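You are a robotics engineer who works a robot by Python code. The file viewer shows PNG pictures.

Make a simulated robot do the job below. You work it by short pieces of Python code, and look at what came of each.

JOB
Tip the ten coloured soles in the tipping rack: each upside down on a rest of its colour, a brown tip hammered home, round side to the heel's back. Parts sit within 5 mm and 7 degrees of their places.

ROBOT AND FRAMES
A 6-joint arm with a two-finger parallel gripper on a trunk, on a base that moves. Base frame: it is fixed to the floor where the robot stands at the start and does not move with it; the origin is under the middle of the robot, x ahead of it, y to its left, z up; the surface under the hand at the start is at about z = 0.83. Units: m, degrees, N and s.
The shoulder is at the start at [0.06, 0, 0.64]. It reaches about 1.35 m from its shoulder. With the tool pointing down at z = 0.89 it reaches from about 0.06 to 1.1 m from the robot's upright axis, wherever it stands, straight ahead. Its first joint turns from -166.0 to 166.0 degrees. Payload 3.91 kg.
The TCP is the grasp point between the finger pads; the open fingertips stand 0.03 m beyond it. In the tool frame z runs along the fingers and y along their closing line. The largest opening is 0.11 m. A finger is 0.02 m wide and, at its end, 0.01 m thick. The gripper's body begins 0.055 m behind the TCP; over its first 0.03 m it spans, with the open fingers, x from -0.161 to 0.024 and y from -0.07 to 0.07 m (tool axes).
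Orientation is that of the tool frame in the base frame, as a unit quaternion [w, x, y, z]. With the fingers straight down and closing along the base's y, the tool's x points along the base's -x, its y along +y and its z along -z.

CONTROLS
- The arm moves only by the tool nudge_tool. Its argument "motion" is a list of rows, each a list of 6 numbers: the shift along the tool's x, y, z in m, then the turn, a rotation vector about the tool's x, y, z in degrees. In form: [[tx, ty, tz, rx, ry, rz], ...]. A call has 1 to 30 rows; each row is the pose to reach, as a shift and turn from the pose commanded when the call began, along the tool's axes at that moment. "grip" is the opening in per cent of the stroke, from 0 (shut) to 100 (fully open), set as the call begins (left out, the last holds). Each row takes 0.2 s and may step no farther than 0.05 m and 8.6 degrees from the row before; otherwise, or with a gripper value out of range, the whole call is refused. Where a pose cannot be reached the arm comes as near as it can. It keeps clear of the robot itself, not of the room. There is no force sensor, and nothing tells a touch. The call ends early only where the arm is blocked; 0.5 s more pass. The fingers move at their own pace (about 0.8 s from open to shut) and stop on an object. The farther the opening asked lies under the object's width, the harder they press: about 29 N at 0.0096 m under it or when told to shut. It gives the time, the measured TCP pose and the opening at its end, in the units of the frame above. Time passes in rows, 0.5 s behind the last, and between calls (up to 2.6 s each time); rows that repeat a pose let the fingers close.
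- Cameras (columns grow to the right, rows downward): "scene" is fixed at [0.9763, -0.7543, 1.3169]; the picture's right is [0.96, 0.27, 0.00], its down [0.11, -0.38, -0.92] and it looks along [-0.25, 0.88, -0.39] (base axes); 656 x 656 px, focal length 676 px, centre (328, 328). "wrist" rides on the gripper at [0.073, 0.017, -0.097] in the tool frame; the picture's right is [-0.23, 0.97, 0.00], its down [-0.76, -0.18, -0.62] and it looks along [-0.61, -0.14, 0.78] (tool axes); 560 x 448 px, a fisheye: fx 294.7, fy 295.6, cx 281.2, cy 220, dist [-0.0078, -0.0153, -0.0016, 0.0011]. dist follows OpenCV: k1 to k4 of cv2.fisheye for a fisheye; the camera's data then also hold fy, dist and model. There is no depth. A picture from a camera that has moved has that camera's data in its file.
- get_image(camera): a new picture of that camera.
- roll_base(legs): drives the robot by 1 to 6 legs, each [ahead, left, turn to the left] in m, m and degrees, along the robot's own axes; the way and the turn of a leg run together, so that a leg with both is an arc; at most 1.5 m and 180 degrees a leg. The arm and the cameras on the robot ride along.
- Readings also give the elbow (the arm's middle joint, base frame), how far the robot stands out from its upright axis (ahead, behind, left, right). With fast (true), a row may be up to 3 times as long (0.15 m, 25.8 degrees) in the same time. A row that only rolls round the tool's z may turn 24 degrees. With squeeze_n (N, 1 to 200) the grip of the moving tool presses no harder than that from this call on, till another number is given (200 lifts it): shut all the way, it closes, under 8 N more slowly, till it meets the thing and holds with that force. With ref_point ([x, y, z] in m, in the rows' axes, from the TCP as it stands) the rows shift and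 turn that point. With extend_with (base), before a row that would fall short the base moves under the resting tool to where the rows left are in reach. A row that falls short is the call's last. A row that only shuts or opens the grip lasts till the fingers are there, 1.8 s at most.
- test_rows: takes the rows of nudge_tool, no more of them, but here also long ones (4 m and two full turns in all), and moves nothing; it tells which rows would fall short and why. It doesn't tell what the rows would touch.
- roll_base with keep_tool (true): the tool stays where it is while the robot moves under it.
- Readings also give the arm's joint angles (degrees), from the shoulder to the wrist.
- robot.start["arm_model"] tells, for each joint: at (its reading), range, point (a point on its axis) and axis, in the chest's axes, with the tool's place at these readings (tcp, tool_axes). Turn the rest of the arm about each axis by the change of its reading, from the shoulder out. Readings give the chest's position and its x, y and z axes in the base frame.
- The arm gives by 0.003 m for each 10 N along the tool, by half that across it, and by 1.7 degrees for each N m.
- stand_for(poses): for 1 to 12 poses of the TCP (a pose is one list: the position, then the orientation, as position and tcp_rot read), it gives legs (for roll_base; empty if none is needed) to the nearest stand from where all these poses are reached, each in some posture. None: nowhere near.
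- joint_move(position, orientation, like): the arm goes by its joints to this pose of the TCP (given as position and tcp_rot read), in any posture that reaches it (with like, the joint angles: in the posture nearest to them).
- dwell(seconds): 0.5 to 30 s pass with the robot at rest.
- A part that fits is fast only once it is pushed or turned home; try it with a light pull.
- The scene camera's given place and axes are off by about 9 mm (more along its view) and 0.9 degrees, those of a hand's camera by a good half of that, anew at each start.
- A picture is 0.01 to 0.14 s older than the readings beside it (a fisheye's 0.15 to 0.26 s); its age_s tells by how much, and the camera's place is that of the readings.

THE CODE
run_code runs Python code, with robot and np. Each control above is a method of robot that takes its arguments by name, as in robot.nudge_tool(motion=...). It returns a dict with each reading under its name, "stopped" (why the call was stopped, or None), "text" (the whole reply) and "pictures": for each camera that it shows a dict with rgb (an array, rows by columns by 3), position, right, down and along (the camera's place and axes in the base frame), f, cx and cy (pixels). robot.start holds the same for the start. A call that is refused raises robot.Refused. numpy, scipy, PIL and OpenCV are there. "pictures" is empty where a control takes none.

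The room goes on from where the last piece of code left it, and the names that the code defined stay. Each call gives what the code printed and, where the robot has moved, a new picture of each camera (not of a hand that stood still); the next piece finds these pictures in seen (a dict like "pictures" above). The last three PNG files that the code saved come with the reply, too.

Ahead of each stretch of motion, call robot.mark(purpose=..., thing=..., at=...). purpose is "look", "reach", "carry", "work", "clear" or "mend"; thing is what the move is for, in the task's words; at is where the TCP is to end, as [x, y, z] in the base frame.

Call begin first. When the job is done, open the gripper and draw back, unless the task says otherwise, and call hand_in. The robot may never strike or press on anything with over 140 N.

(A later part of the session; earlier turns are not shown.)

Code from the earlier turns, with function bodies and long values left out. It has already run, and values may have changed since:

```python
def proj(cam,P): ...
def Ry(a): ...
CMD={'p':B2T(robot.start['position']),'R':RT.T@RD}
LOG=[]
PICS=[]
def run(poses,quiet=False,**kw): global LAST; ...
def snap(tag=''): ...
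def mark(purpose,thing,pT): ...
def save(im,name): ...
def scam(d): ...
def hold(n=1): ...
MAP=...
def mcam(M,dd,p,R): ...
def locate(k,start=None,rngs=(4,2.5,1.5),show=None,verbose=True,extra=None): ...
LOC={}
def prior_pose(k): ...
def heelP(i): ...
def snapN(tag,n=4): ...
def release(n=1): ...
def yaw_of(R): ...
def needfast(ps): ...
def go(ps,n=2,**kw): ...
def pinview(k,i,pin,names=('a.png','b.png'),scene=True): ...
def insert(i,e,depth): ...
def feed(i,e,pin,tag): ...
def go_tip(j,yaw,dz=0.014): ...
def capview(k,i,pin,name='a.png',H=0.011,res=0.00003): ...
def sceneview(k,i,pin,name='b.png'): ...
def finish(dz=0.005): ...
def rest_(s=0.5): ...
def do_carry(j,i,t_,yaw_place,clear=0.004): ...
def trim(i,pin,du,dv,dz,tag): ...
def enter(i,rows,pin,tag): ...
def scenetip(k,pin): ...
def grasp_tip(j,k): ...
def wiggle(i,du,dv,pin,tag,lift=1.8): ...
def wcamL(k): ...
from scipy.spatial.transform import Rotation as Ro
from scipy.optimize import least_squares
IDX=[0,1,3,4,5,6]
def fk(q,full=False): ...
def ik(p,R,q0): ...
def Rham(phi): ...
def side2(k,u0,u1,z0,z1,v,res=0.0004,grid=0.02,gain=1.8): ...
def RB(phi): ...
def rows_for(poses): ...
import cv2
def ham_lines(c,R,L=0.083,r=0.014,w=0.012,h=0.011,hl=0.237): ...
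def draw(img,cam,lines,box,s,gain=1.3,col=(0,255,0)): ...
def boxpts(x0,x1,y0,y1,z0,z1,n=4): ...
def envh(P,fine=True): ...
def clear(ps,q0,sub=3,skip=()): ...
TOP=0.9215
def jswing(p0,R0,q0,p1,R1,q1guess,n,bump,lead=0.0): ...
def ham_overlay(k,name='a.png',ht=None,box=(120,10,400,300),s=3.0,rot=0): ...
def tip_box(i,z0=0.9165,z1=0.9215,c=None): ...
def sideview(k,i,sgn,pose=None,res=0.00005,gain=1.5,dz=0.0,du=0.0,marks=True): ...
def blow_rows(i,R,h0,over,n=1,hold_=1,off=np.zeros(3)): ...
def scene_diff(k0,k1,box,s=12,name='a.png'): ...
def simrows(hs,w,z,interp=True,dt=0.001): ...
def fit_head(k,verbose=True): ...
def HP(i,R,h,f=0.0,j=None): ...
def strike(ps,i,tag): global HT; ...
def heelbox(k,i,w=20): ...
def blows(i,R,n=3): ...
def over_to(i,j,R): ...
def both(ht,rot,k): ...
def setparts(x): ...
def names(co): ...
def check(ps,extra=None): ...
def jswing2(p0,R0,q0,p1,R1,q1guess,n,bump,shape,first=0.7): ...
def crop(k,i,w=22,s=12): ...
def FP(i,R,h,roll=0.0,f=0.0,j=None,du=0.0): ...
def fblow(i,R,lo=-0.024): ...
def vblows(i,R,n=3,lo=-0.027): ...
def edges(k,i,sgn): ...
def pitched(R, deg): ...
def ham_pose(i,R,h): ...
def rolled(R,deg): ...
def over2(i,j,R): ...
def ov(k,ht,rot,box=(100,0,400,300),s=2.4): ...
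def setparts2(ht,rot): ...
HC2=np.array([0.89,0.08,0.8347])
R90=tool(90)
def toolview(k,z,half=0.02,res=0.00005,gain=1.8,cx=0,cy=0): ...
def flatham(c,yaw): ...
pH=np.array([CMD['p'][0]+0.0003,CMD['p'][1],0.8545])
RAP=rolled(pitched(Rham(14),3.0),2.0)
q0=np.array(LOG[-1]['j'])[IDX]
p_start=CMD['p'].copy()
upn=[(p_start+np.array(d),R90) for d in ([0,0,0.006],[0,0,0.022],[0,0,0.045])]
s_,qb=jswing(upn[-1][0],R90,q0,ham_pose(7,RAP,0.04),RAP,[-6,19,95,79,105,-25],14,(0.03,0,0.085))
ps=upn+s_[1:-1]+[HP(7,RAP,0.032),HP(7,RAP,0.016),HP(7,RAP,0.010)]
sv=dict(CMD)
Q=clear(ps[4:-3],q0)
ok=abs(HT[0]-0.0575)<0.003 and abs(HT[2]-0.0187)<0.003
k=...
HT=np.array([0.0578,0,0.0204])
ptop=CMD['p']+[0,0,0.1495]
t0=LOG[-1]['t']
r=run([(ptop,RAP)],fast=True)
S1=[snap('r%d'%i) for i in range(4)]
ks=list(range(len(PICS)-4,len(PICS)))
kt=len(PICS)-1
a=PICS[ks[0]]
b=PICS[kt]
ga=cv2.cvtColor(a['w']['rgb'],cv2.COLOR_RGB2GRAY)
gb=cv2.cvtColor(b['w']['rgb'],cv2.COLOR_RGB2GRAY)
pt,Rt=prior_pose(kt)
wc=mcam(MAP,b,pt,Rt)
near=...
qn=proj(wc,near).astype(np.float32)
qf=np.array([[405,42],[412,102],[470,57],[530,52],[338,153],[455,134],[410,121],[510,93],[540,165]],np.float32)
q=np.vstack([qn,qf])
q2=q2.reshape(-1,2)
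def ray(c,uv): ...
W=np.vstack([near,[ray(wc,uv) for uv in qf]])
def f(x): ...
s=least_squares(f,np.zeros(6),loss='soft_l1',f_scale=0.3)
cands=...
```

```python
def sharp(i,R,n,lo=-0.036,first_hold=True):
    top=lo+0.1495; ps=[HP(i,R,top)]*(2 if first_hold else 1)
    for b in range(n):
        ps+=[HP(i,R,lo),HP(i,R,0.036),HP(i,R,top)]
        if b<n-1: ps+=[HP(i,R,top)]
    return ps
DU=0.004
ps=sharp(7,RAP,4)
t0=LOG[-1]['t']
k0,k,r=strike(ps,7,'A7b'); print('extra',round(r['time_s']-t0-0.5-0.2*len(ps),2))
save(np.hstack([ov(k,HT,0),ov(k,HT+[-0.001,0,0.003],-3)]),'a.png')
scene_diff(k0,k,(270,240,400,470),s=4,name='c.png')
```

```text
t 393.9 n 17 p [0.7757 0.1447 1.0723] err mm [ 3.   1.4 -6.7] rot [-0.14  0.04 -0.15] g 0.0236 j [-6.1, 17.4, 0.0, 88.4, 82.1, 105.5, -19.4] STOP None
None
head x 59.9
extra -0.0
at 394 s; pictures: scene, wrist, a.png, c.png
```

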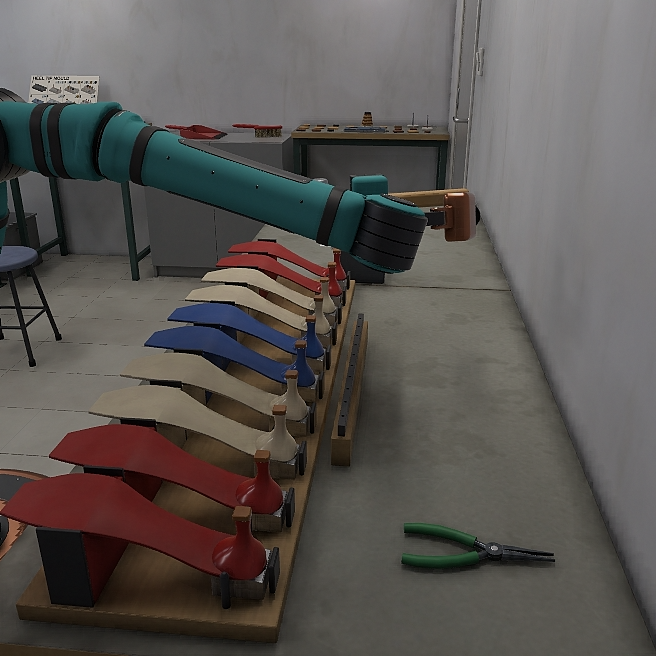

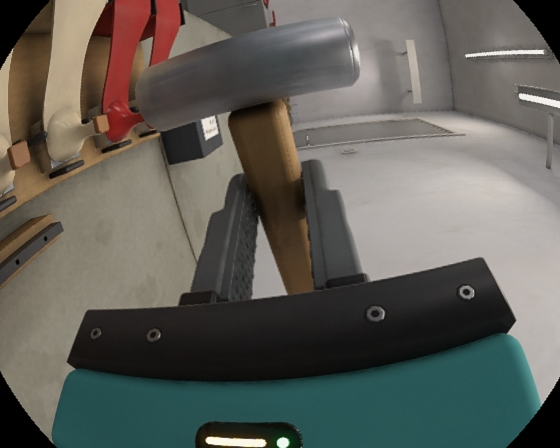

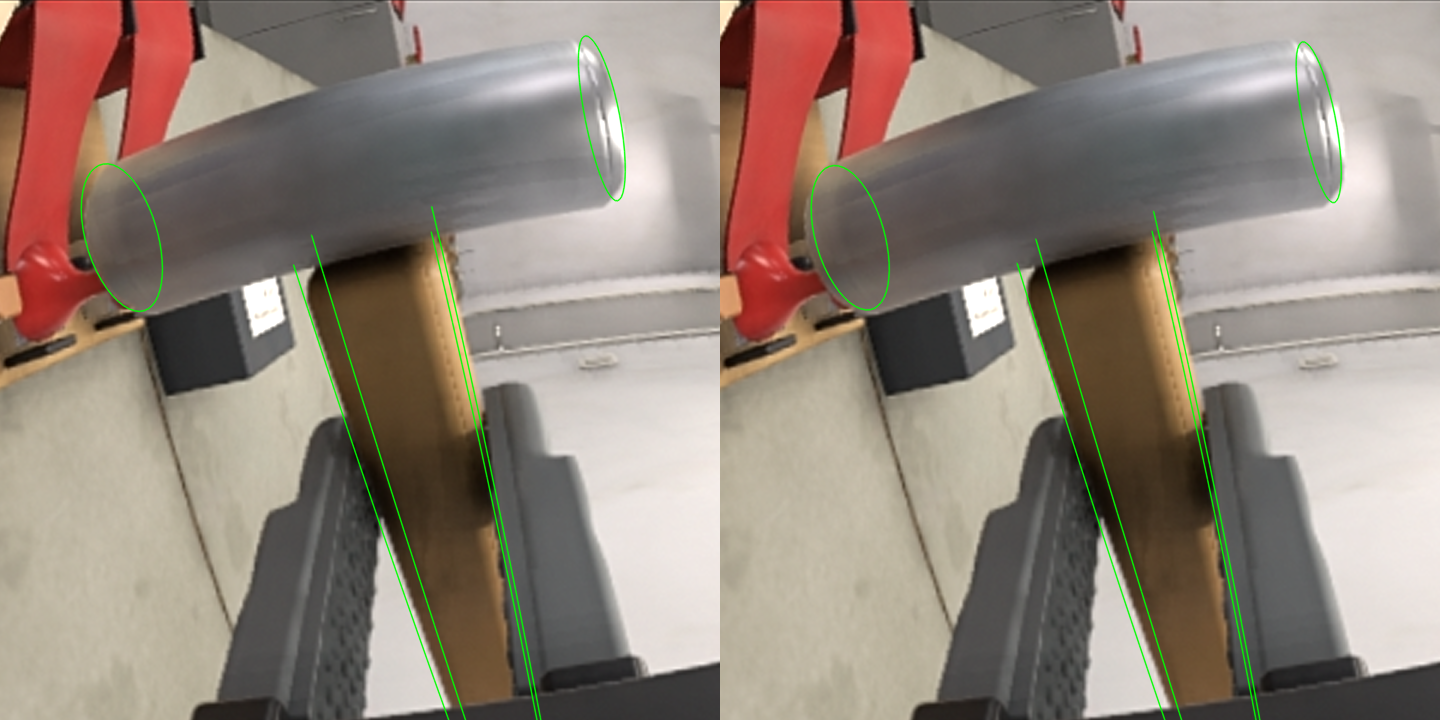

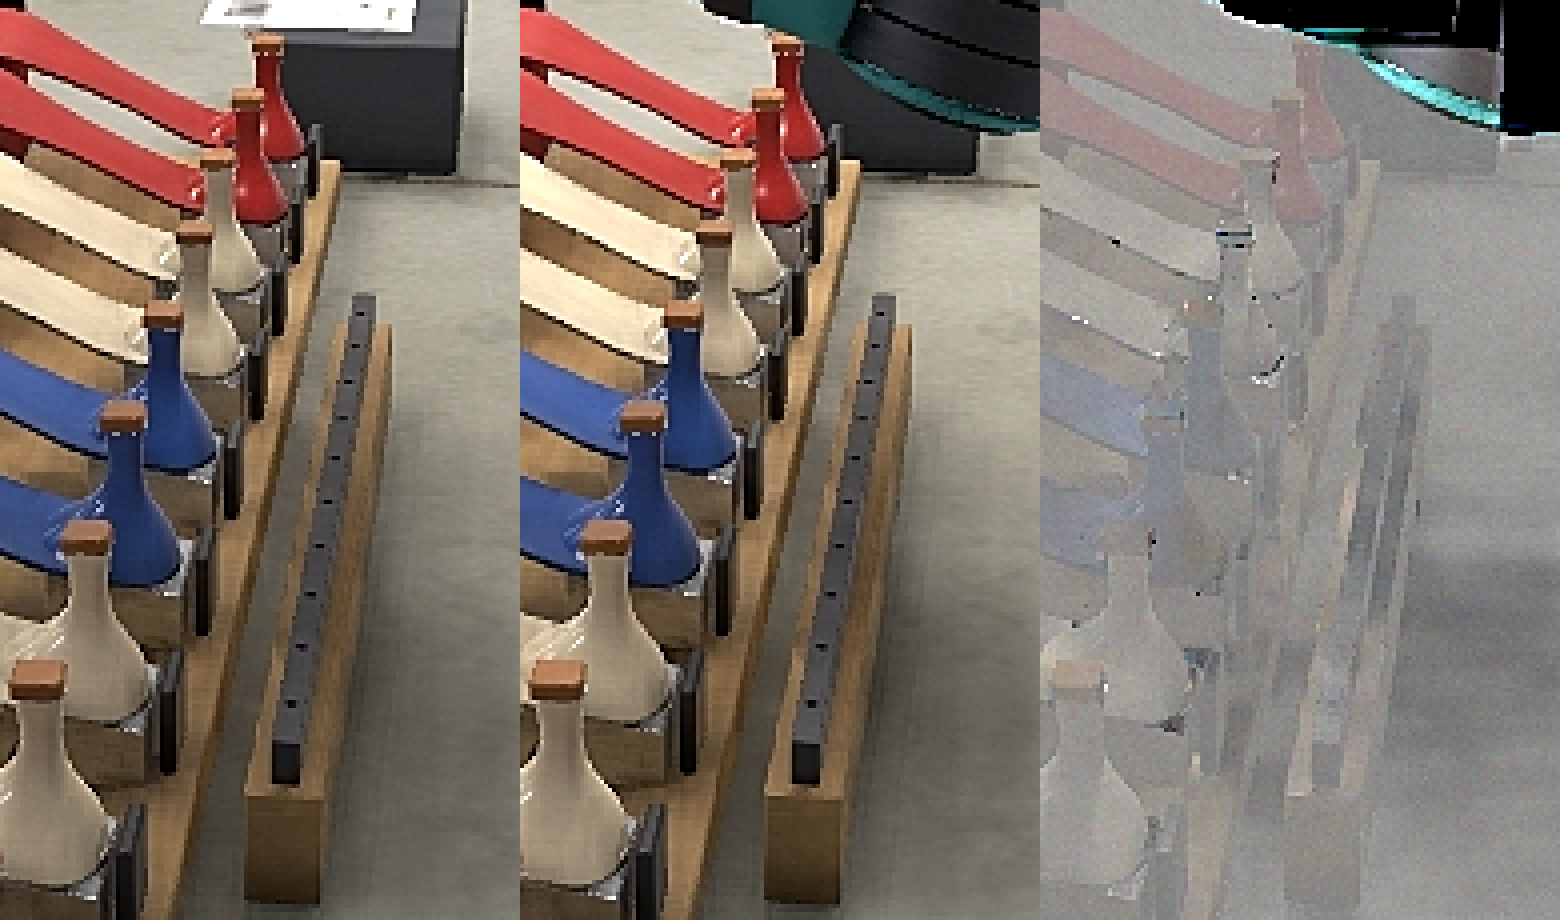

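```python
def swung(i,R,n,lo=-0.029):
    top=lo+0.1495; T_=FP(i,R,top,-18); ps=[FP(i,R,top-0.002,-10),T_,T_]
    for b in range(n):
        ps+=[FP(i,R,lo,6),FP(i,R,0.036,-3)]
        ps+=[T_,T_] if b<n-1 else [FP(i,R,0.065,0)]
    return ps
HT=np.array([0.0595,0,0.021])
ps=swung(7,RAP,5)
Q=check(ps)
t0=LOG[-1]['t']
mark('work','brown tip',ham_pose(7,RAP,0))
k0=len(PICS)-1
r=run(ps,fast=True); print('extra',round(r['time_s']-t0-0.5-0.2*len(ps),2))
snapN('A7c',4); k=len(PICS)-1; LOC[k]=prior_pose(k); x=fit_head(k)+0.0129; print(x)
save(np.hstack([ov(k,(x-0.0005,0,0.021),0),ov(k,(x-0.0015,0,0.024),-3)]),'a.png')
scene_diff(k0,k,(270,240,400,470),s=4,name='c.png')
```

```text
{'fingers': (27, 271), 'palm': (2, 221), 'cam': (28, 312), 'box': (76, 101), 'wrist': (27, 193), 'forearm': (35, 252)}
q min [ -6.  18.  87.  79. 104. -39.] max [ -6.  22.  97.  82. 106.  -0.] max step [ 0.   4.2 10.1  3.7  2.4 38.7]
t 399.4 n 22 p [0.775  0.1403 1.0287] err mm [ 0.5 -2.9 -1.9] rot [ 0.19 -0.1  -0.14] g 0.0236 j [-5.8, 18.4, 0.0, 91.7, 81.1, 105.3, -24.0] STOP None
extra 0.6
0.06615
at 399 s; pictures: scene, wrist, a.png, c.png
```

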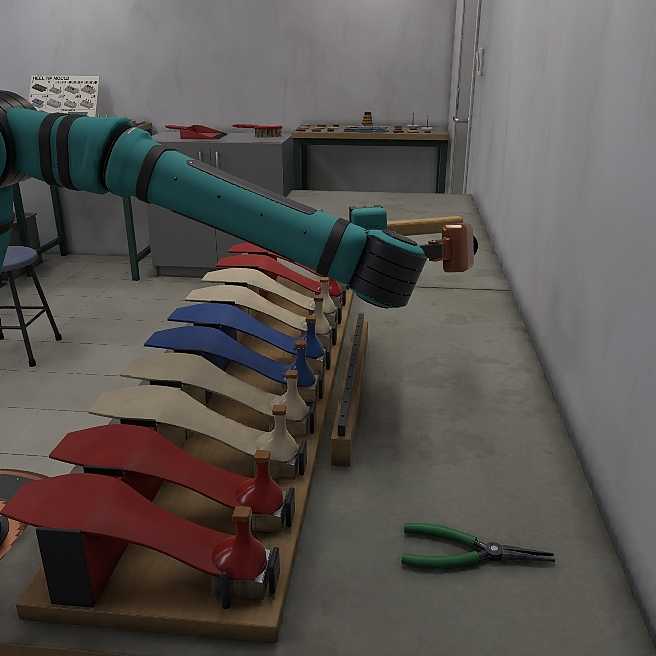

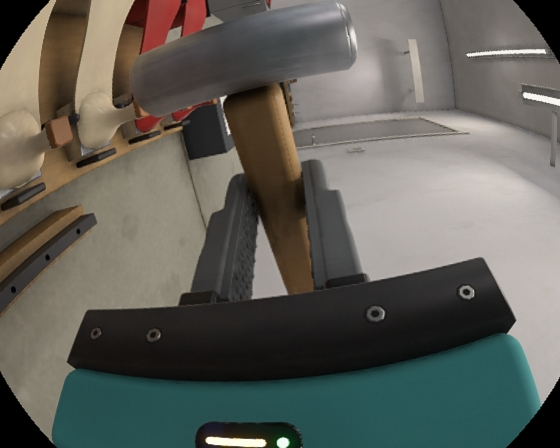

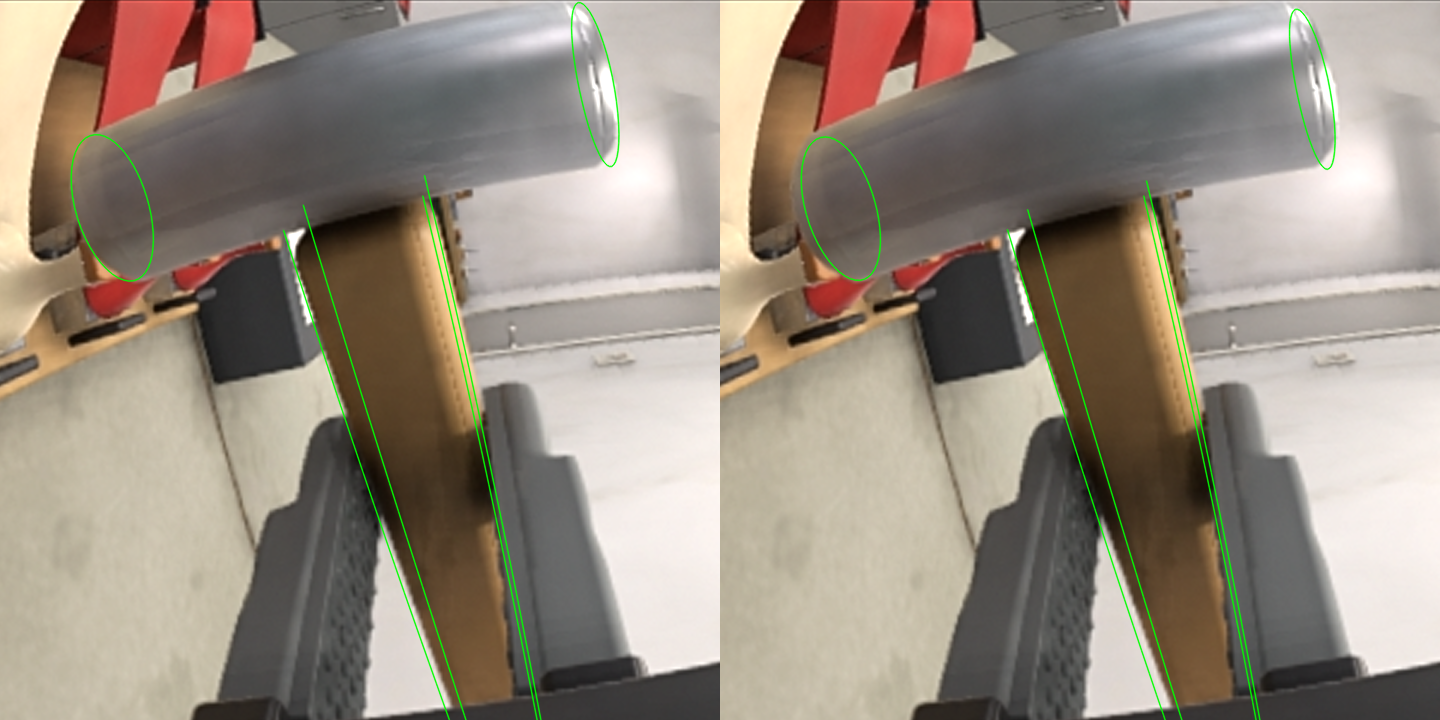

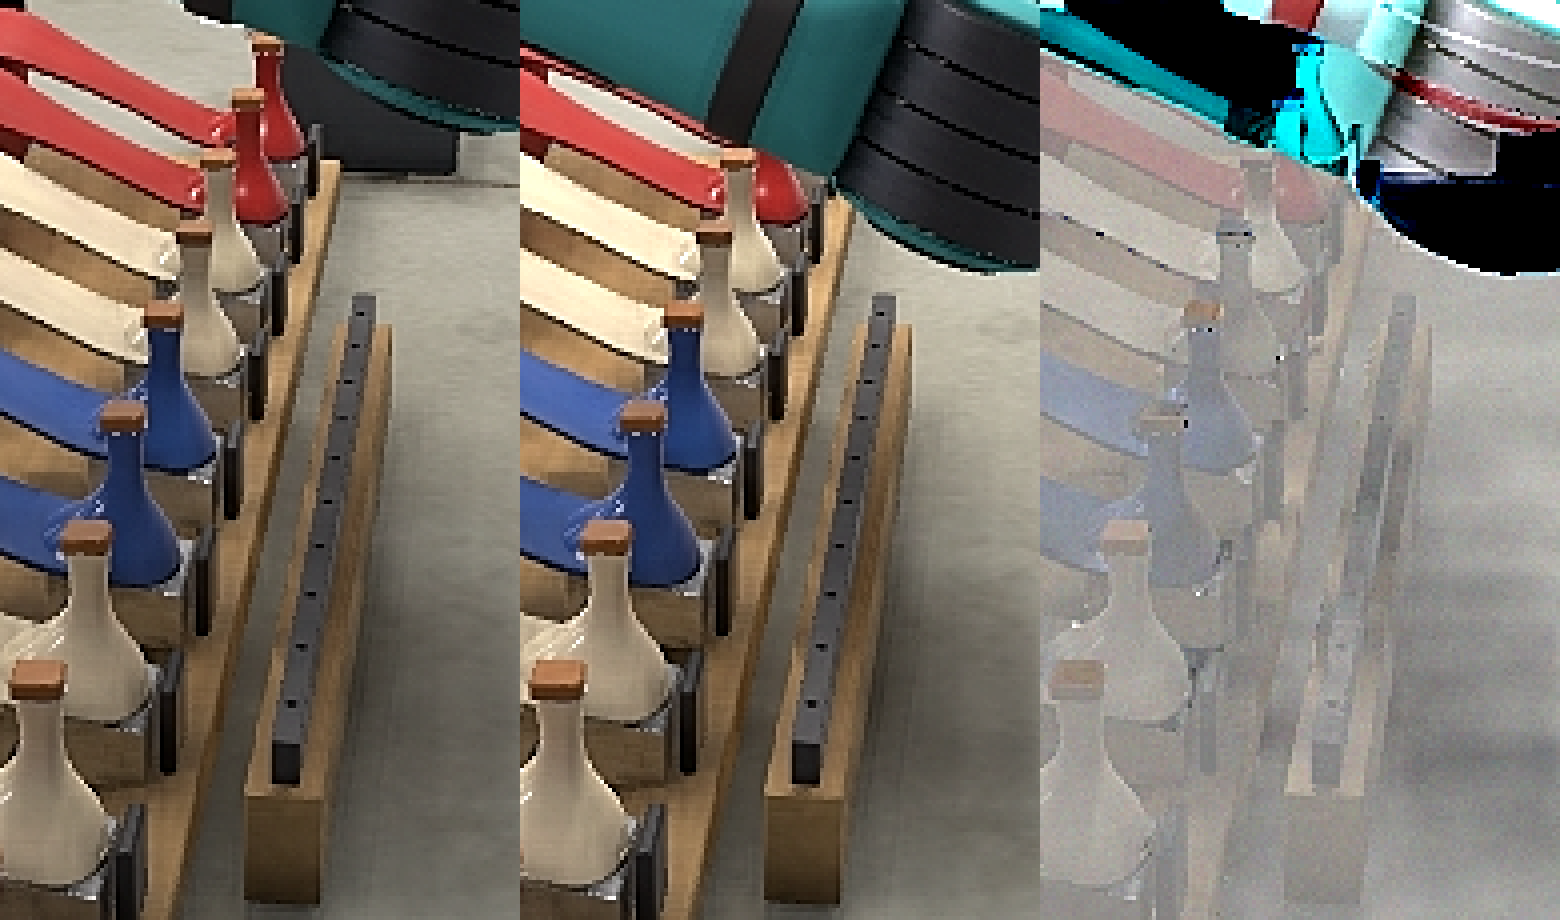

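```python
HT=np.array([0.0655,0,0.0215]); HROT=-1.5; setparts2(HT,HROT)
Rput=R90@Ry(HROT).T
pput=HC2-Rput@HT; print(pput)
q0=np.array(LOG[-1]['j'])[IDX]
s_,qb=jswing(CMD['p'],CMD['R'],q0,pput+[0,0,0.035],Rput,[-20,25,77,0,78,-79],14,(0.025,0,0.085))
ps=s_[:-1]+[(pput+[0,0,dz],Rput) for dz in (0.028,0.014,0.005,0.0012)]
Q=clear(ps[:-6],q0)
mark('carry','hammer',pput)
r=go(ps,1)
mark('clear','hammer',pput+[0,0,0.05])
r=run(hold(1),grip=34)
tip7=heelP(7).copy(); tip7[2]=0.9473+0.012
P=[pput+[0,0.0,0.012],pput+[-0.001,0.0,0.045],pput+[-0.018,0.0,0.088],pput+[-0.055,0.0,0.120],pput+[-0.10,0.0,0.131],
   tip7+[0.04,0,0.022],tip7+[0.014,0,0.014],tip7+[0.002,0,0.005],tip7]
ps=[(p,R90) for p in P]
mark('reach','brown tip',tip7-[0,0,0.012])
r=go(ps,2,grip=28)
snapN('pull7a4',8); k=len(PICS)-1; LOC[k]=locate(k)
save(np.hstack([toolview(142,0.957-TOP),toolview(k,LOC[k][0][2]-TOP)]),'a.png')
scene_diff(142,k,(290,275,350,345),s=9,name='c.png')
```

```text
[0.89   0.146  0.8545]
{'head': (32, 174), 'handle': (64, 113), 'fingers': (72, 165), 'palm': (99, 126), 'cam': (131, 197), 'box': (161, 53), 'wrist': (123, 118), 'forearm': (118, 183)}
q min [-18.  19.  70.  10.  88. -70.] max [ -6.  26.  90.  79. 105. -24.] max step [1.3 1.  3.9 7.6 4.3 6.4]
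t 403.3 n 18 p [0.8895 0.1466 0.8556] err mm [-0.5  0.6 -0.1] rot [ 0.46  0.17 -0.11] g 0.0238 j [-20.3, 25.7, 0.0, 78.5, -1.1, 76.0, -78.6] STOP None
t 403.9 n 1 p [0.8896 0.1479 0.8559] err mm [-0.4  1.9  0.2] rot [-0.19  0.22 -0.02] g 0.0379 j [-20.5, 25.8, 0.0, 78.4, -1.7, 76.1, -78.3] STOP None
t 406.1 n 11 p [0.7101 0.1472 0.9586] err mm [ 0.5 -0.1 -0.7] rot [-0.25 -0.06 -0.11] g 0.0306 j [-23.1, 7.1, 0.0, 93.5, -0.3, 79.1, -76.1] STOP None
166 pull7a4 n 110 inl 93 true-cmd rot [-0.14 -0.12  0.07] mm [0.4 0.9 1. ] sd [0.4 0.1 0.4] prior [ 1.   1.1 -0.3]
at 406 s; pictures: scene, wrist, a.png, c.png
```

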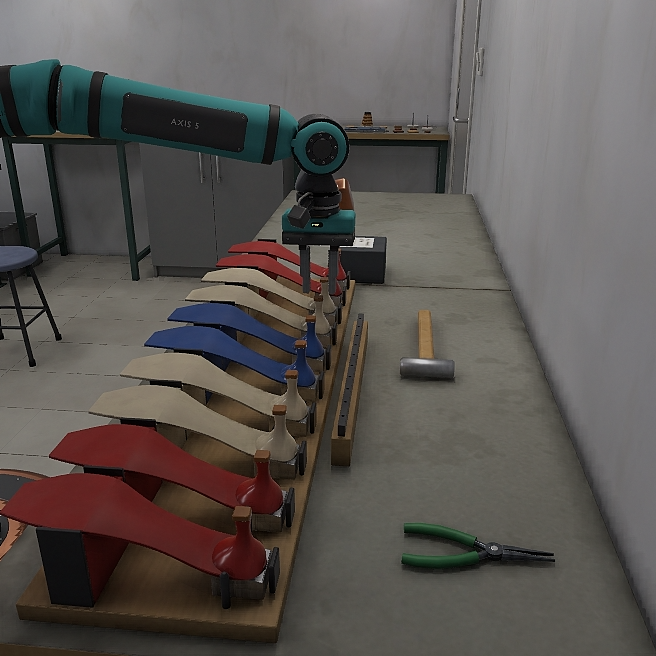

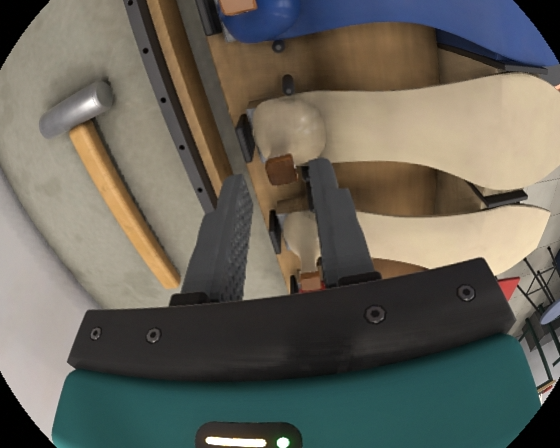

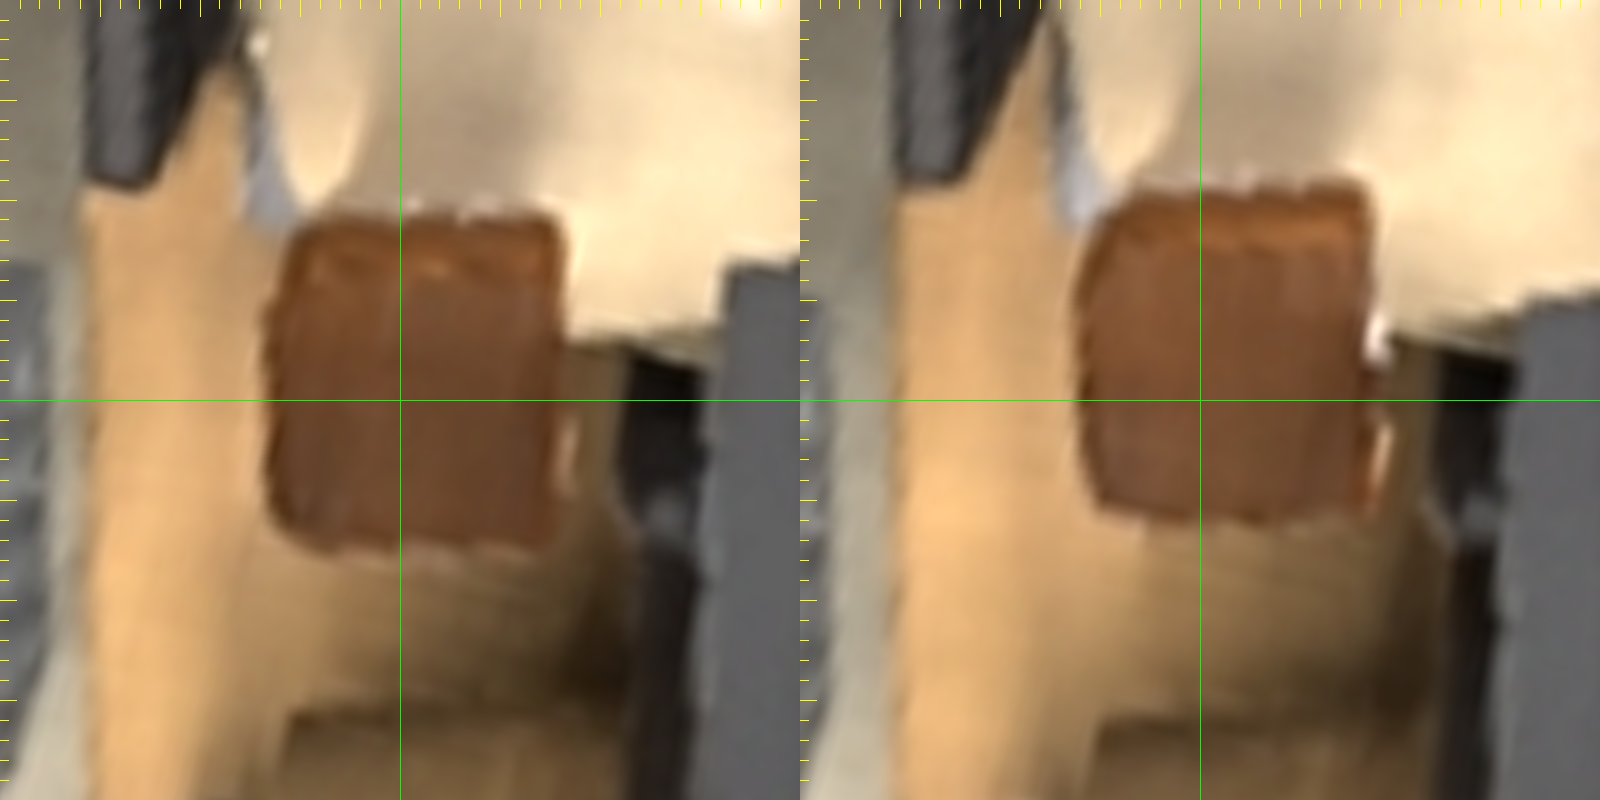

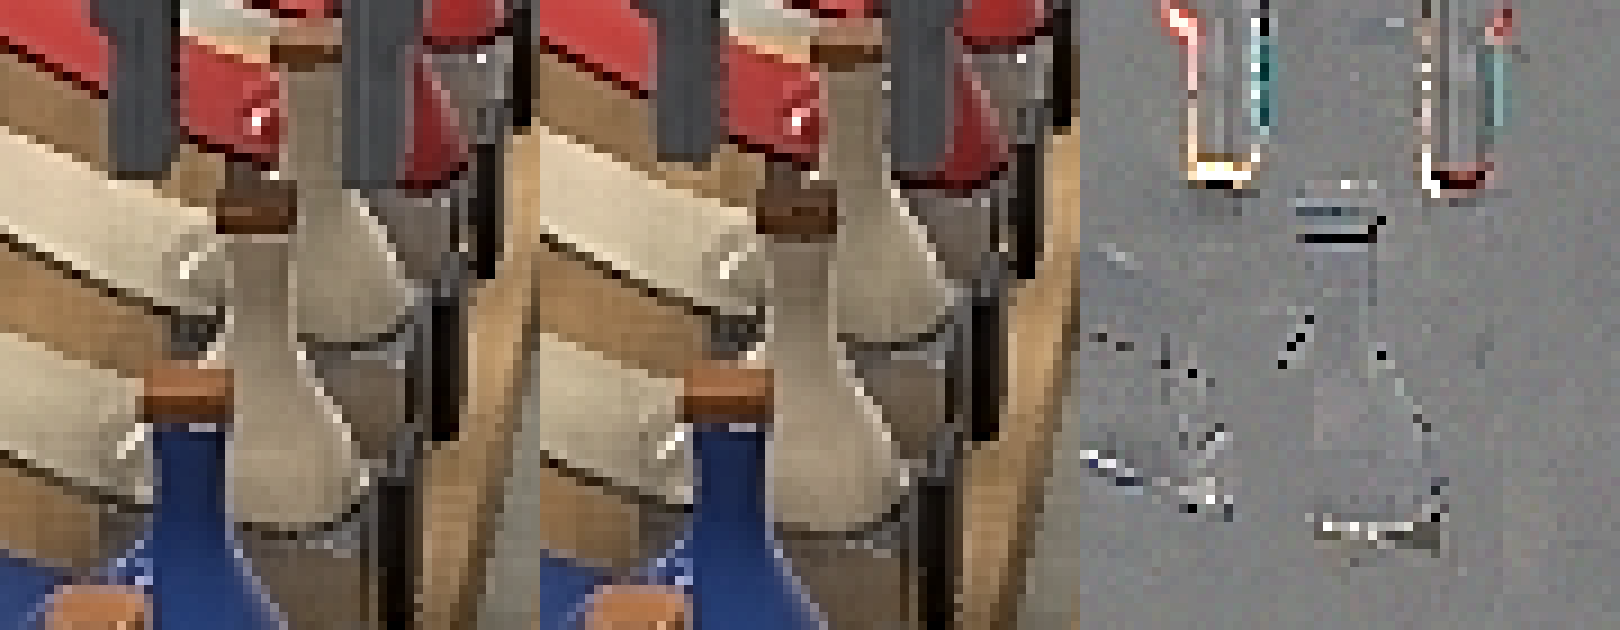

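```python
pg=CMD['p']+np.array([-0.0011,-0.0008,-0.0112])
mark('reach','brown tip',pg)
r=run([(CMD['p']+[-0.0006,-0.0004,-0.006],R90),(pg,R90)],grip=22)
r=run(hold(1),grip=0,squeeze_n=9)
snapN('pull7g4',8); kg=len(PICS)-1
mark('work','brown tip',pg+[0,0,0.0035])
r=run([(pg+[0,0,0.002],R90),(pg+[0,0,0.0035],R90),(pg+[0,0,0.0035],R90)])
snapN('pull7u4',8); ku=len(PICS)-1
save(np.hstack([cv2.resize(np.clip(PICS[kk]['w']['rgb'][70:230,210:370]*1.4,0,255).astype(np.uint8),None,fx=5,fy=5,interpolation=cv2.INTER_CUBIC) for kk in (kg,ku)]),'a.png')
scene_diff(kg,ku,(290,275,350,345),s=9,name='c.png')
```

```text
t 407.0 n 2 p [0.7081 0.1475 0.9486] err mm [-0.5  1.1  0.5] rot [-0.32  0.03 -0.11] g 0.0239 j [-23.0, 7.1, 0.0, 94.6, -0.3, 78.1, -76.1] STOP None
t 408.2 n 1 p [0.7085 0.1454 0.948 ] err mm [-0.  -1.  -0.1] rot [-0.24  0.1  -0.11] g 0.0145 j [-23.0, 7.1, 0.0, 94.6, -0.2, 78.2, -76.3] STOP None
t 409.0 n 3 p [0.7084 0.1477 0.9501] err mm [-0.2  1.2 -1.5] rot [-0.24  0.1  -0.11] g 0.0145 j [-23.0, 7.1, 0.0, 94.3, -0.2, 78.6, -76.2] STOP None
at 409 s; pictures: scene, wrist, a.png, c.png
```

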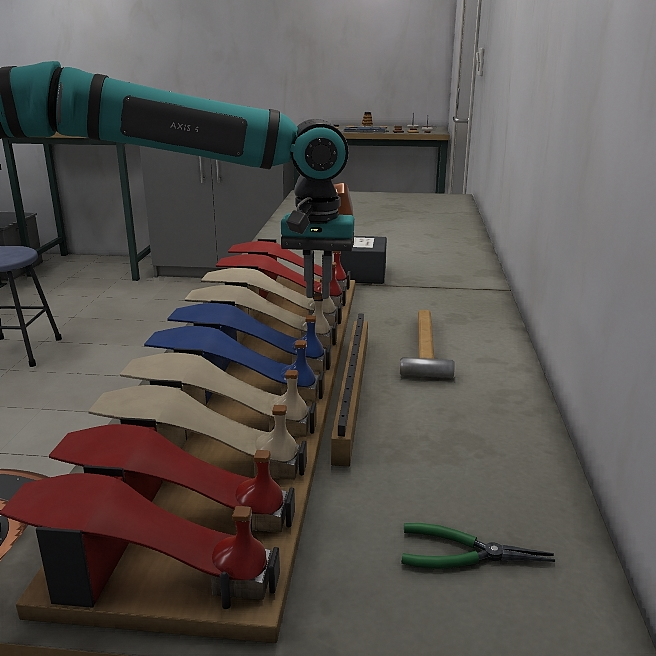

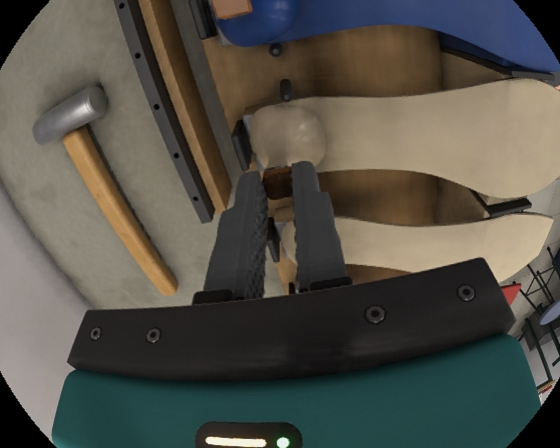

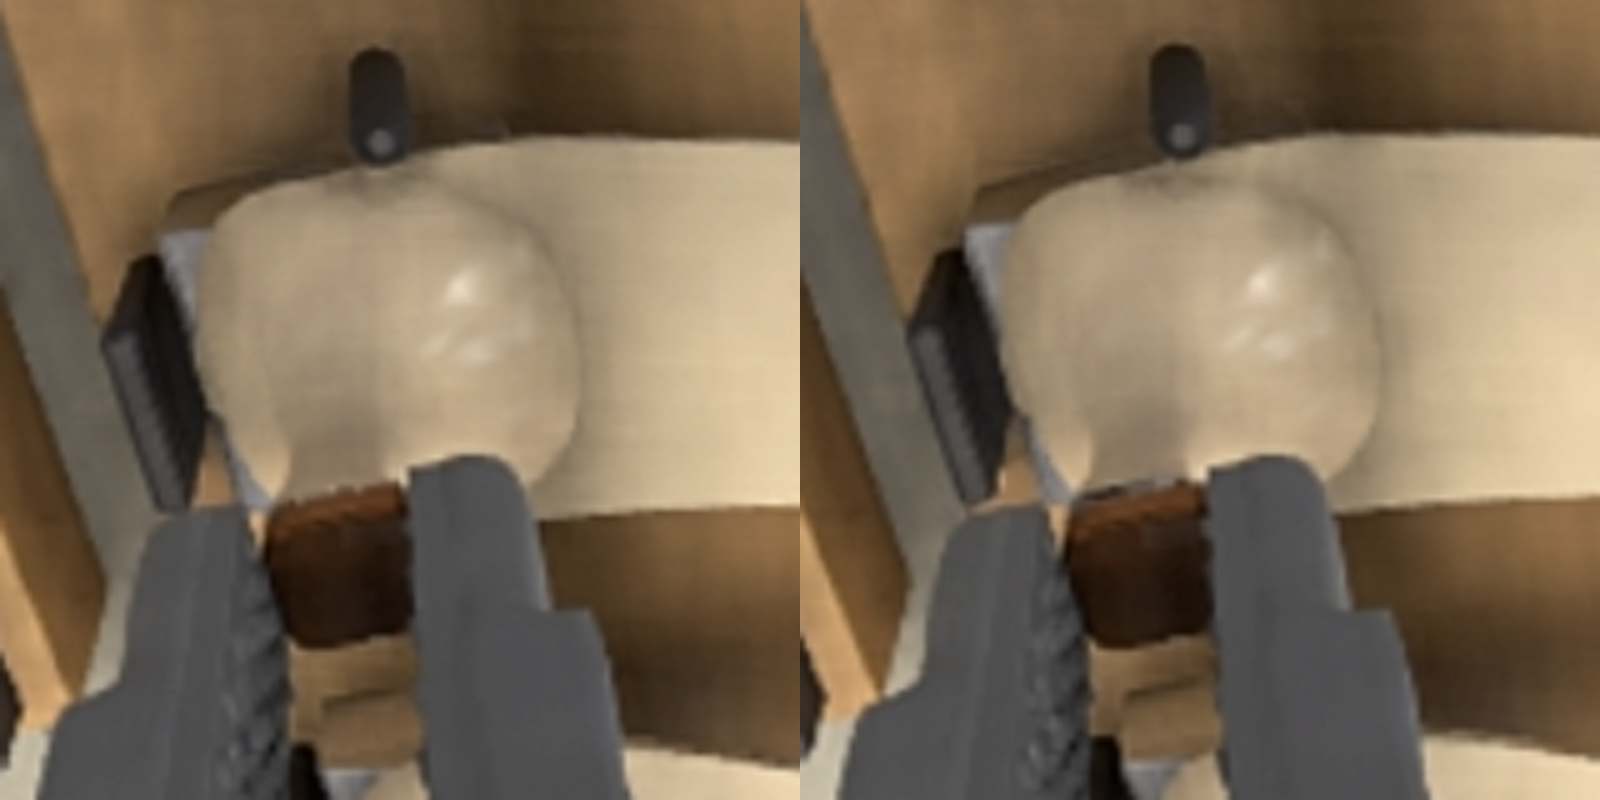

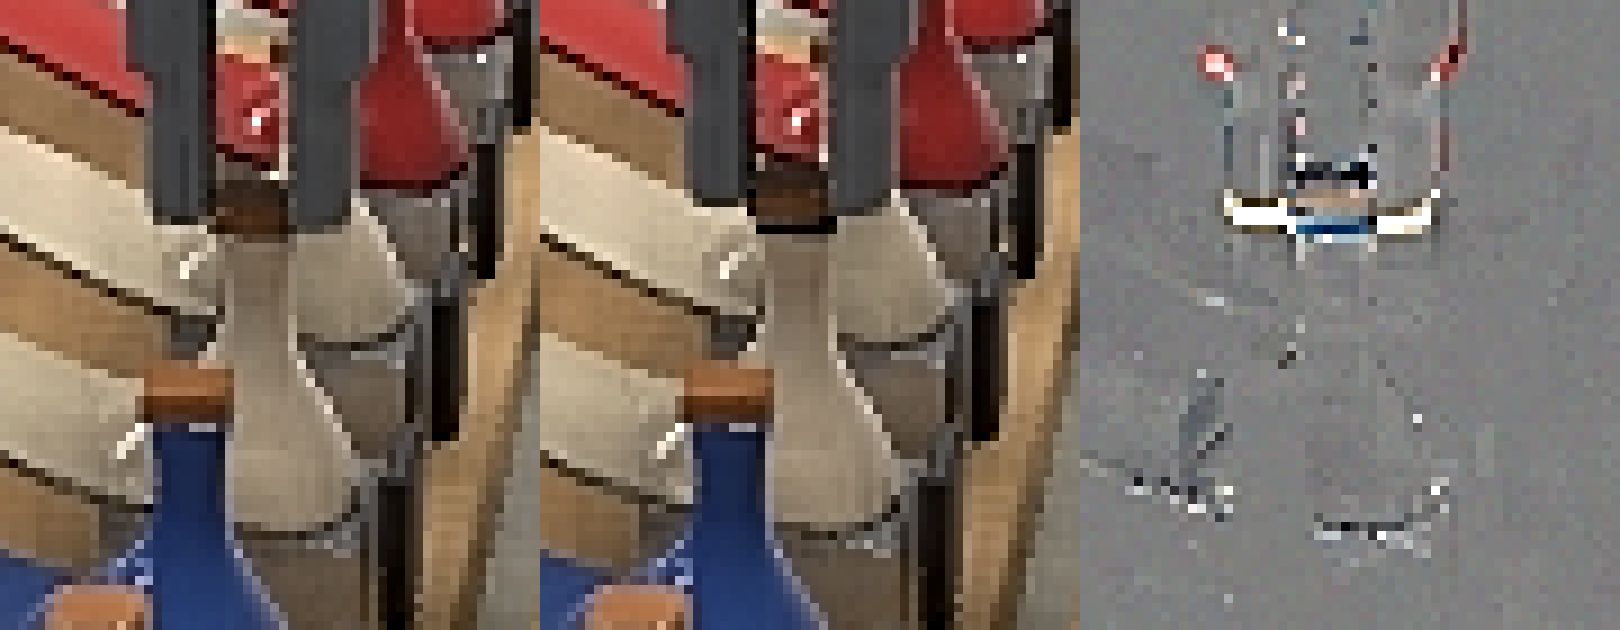

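```python
def topview(k,i,half=0.016,res=0.00008,gain=1.4,z=TOP,cam='w'):
    d=PICS[k]
    if cam=='w':
        pt,Rt=LOC[k] if k in LOC else prior_pose(k); c=mcam(MAP,d,pt,Rt)
    else: c=scam(d)
    h=heelP(i); us=h[0]+np.arange(-half,half,res); vs=h[1]+np.arange(half,-half,-res)
    U,V=np.meshgrid(us,vs); q=proj(c,np.c_[U.ravel(),V.ravel(),np.full(U.size,z)])
    im=cv2.remap(d[cam]['rgb'].astype(np.float32),q[:,0].reshape(U.shape).astype(np.float32),q[:,1].reshape(U.shape).astype(np.float32),cv2.INTER_CUBIC)
    im=np.ascontiguousarray(np.clip(im*gain,0,255).astype(np.uint8)); n=im.shape[0]
    for t in range(0,n,50):
        for s_ in range(0,n,10): im[t,s_]=(0,255,0); im[s_,t]=(0,255,0)
    cv2.putText(im,'%d k%d'%(i,k),(5,20),0,0.6,(255,255,0),1)
    return im
print([(i,d.get('tag')) for i,d in enumerate(PICS)][128:])
rows=[[(130,10),(132,10),(137,9),(138,9)],[(138,8),(164,8),(139,6),(149,6)],[(142,7),(166,7),(125,2),(125,3)]]
save(np.vstack([np.hstack([topview(k_,i_) for k_,i_ in row]) for row in rows]),'a.png')
save(np.hstack([topview(166,i_,cam='s',gain=1.8) for i_ in (1,2,3,4)]),'b.png')
```

```text
[(128, 'ham_a2'), (129, 'ham_g2'), (130, 'A10'), (131, 'A10a'), (132, 'A10b'), (133, 'A10c'), (134, 'A10d'), (135, 'A10e'), (136, 'A9'), (137, 'A8'), (138, 'A7'), (139, 'A6'), (140, 'put2a'), (141, 'put2b'), (142, 'pull7a'), (143, 'pull7g'), (144, 'pull7u'), (145, 'ham3a'), (146, 'ham3g'), (147, 'H7a'), (148, 'H7b'), (149, 'H7c'), (150, 'H7d'), (151, 'pull7a2'), (152, 'pull7g2'), (153, 'pull7u2'), (154, 'push7'), (155, 'pull7u3'), (156, 'ham4a'), (157, 'ham4g'), (158, 'A7a'), (159, 'r0'), (160, 'r1'), (161, 'r2'), (162, 'r3'), (163, 'rtop'), (164, 'A7b'), (165, 'A7c'), (166, 'pull7a4'), (167, 'pull7g4'), (168, 'pull7u4')]
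at 409 s; pictures: a.png, b.png
```

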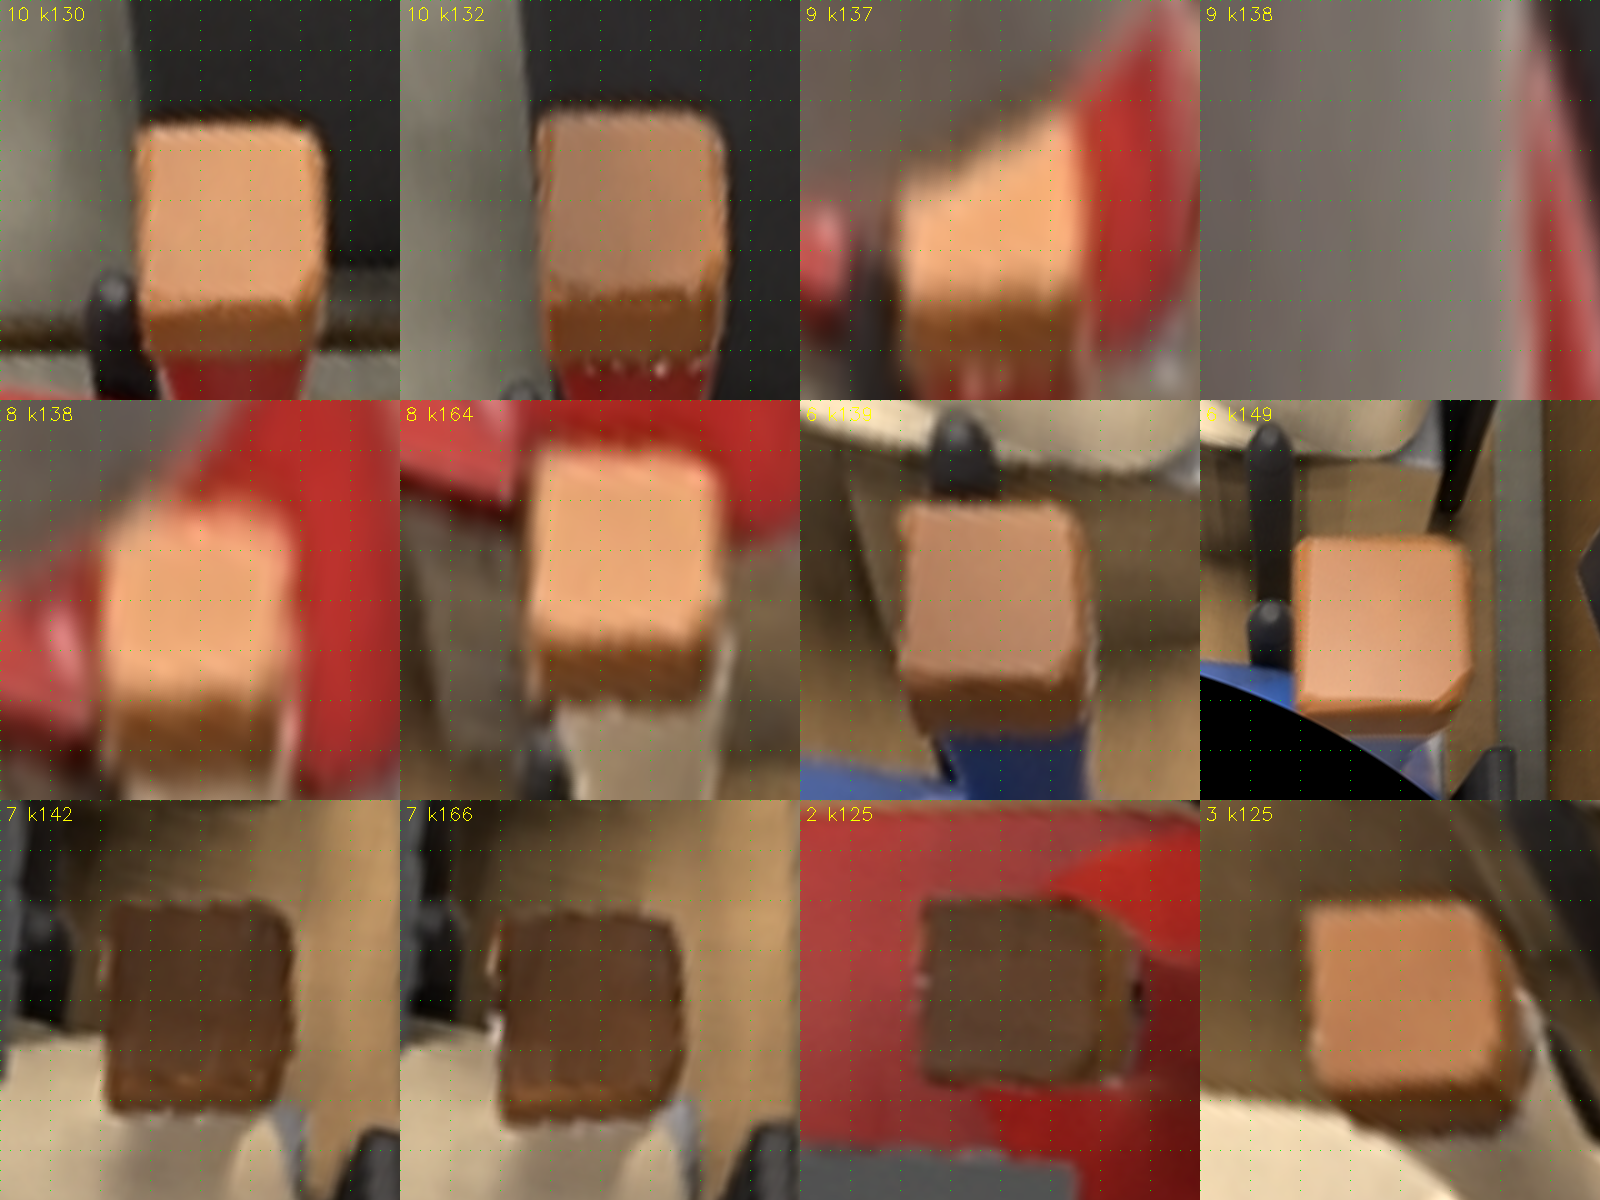

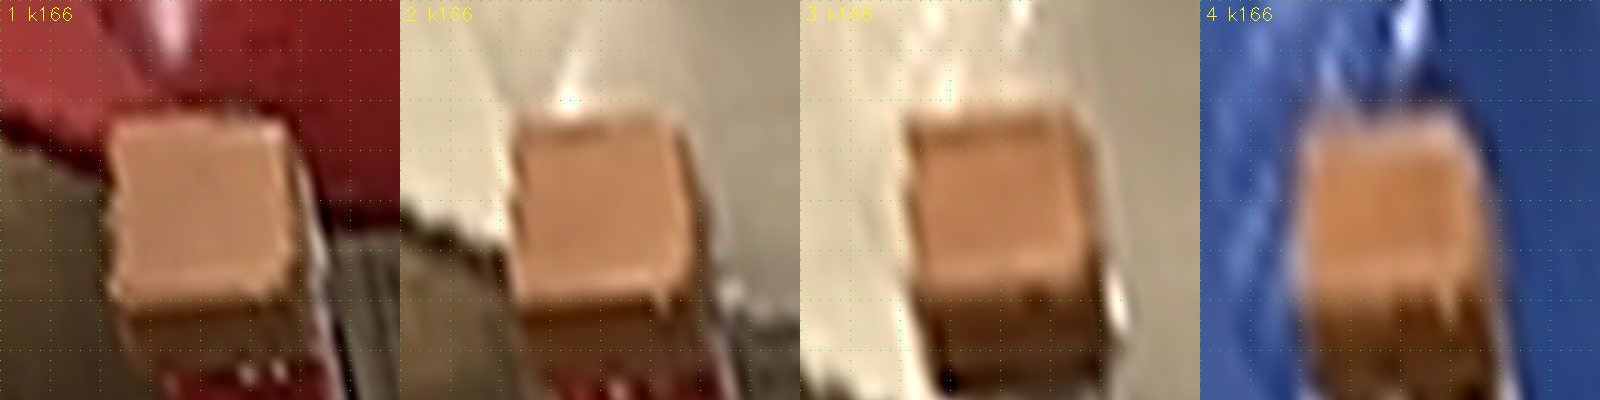

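```python
def obstacles():
    P=[]; a=np.linspace(0,2*np.pi,16,endpoint=False)
    for i in range(1,11):
        c=heelP(i)
        for z in (0.9215,0.9162):
            for x in np.linspace(-0.0078,0.0078,4):
                for y in np.linspace(-0.0078,0.0078,4): P.append([c[0]+x,c[1]+y,z])
        for z,r_,du in ((0.905,0.007,0),(0.895,0.009,0),(0.885,0.014,-0.001),(0.875,0.021,-0.002),(0.865,0.025,-0.003)):
            P+=list(np.c_[c[0]+du+r_*np.cos(a),c[1]+r_*np.sin(a),np.full(16,z)])
        for u in np.arange(0.68,0.46,-0.01):
            z=np.interp(u,[0.46,0.53,0.57,0.62,0.68],[0.915,0.926,0.922,0.895,0.868]); w=np.interp(u,[0.46,0.55,0.63,0.68],[0.025,0.042,0.028,0.026])
            for y in np.linspace(-w,w,6): P.append([u,c[1]+y,z])
        for y in np.linspace(-0.015,0.015,5):
            for u in (0.736,0.743): P.append([u,c[1]+y,0.872])
        for s_ in (-1,1): P.append([c[0],c[1]+s_*0.031,0.875])
    for v in np.arange(-0.195,0.205,0.005):
        P+=[[0.771,v,0.875],[0.783,v,0.875],[0.762,v,0.862],[0.793,v,0.862]]
    for u in np.arange(0.66,0.84,0.01):
        for v in np.arange(0.49,0.66,0.01): P.append([u,v,0.886])
    for u in np.arange(0.85,1.02,0.01):
        for v in np.arange(-0.38,-0.295,0.01): P.append([u,v,0.832])
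    return np.array(P)
OBS=obstacles()
def sd_box(P,lo,hi):
    c=(np.array(lo)+hi)/2; h=(np.array(hi)-lo)/2; d=np.abs(P-c)-h
    return np.linalg.norm(np.maximum(d,0),axis=1)+np.minimum(d.max(1),0)
def sd_cyl(P,c,ax,r,hl):
    t=(P-c)@ax; rad=np.linalg.norm(P-c-np.outer(t,ax),axis=1); d=np.c_[rad-r,np.abs(t)-hl]
    return np.linalg.norm(np.maximum(d,0),axis=1)+np.minimum(d.max(1),0)
BOX=dict(fingers=((-0.01,-0.032,-0.055),(0.01,0.032,0.03)),palm=((-0.025,-0.057,-0.125),(0.026,0.057,-0.052)),side=((-0.05,-0.02,-0.12),(-0.02,0.02,-0.052)),
         cam=((0.058,-0.002,-0.138),(0.099,0.04,-0.088)),box=((-0.167,-0.055,-0.135),(-0.08,0.045,-0.052)))
def armcyl(q):
    p,R,pts=fk(q,True); w=pts[4]; f=w-pts[3]; f/=np.linalg.norm(f); ax=np.cross(f,R[:,2]); ax/=np.linalg.norm(ax)
    return p,R,dict(flange=(p-R[:,2]*0.145,R[:,2],0.042,0.03),j5=(w,ax,0.046,0.056),fore=(w-f*0.25,f,0.05,0.21))
def fine(q):
    p,R,C=armcyl(q); Pt=(OBS-p)@R; out={}
    for n,(lo,hi) in BOX.items(): out[n]=sd_box(Pt,lo,hi).min()
    for n,(c,ax,r_,hl) in C.items():
        out[n]=min(sd_cyl(OBS,c,ax,r_,hl).min(), c[2]-abs(ax[2])*hl-r_*np.sqrt(1-ax[2]**2)-0.8205)
    return out
def model_lines(q):
    p,R,C=armcyl(q); L=[]; a=np.linspace(0,2*np.pi,40)
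    for n,(lo,hi) in BOX.items():
        X=np.array([lo,hi])
        for zi in (0,1): L.append(p+np.array([[X[i,0],X[j,1],X[zi,2]] for i,j in ((0,0),(0,1),(1,1),(1,0),(0,0))])@R.T)
        for i in (0,1):
            for j in (0,1): L.append(p+np.array([[X[i,0],X[j,1],X[zi,2]] for zi in (0,1)])@R.T)
    for n,(c,ax,r_,hl) in C.items():
        e1=np.cross(ax,[0.3,0.5,0.8]); e1/=np.linalg.norm(e1); e2=np.cross(ax,e1)
        for t in (-1,0,1): L.append(c+t*hl*ax+r_*(np.outer(np.cos(a),e1)+np.outer(np.sin(a),e2)))
    return L
def showmodel(k,box,s):
    d=PICS[k]; q,_=ik(*prior_pose(k),np.array(d['log']['j'])[IDX]); return draw(d['s']['rgb'],scam(d),model_lines(q),box,s,gain=1.6)
save(showmodel(158,(220,210,500,370),5),'a.png')
save(showmodel(115,(150,250,600,560),3.4),'b.png')
d=PICS[166]; im=draw(d['s']['rgb'],scam(d),[],(150,380,400,650),5,gain=1.5)
for x,y in (proj(scam(d),OBS)+0.5-[150,380])*5-0.5: cv2.circle(im,(int(x),int(y)),1,(0,255,0),-1)
save(im,'c.png')
```

```text
at 409 s; pictures: a.png, b.png, c.png
```

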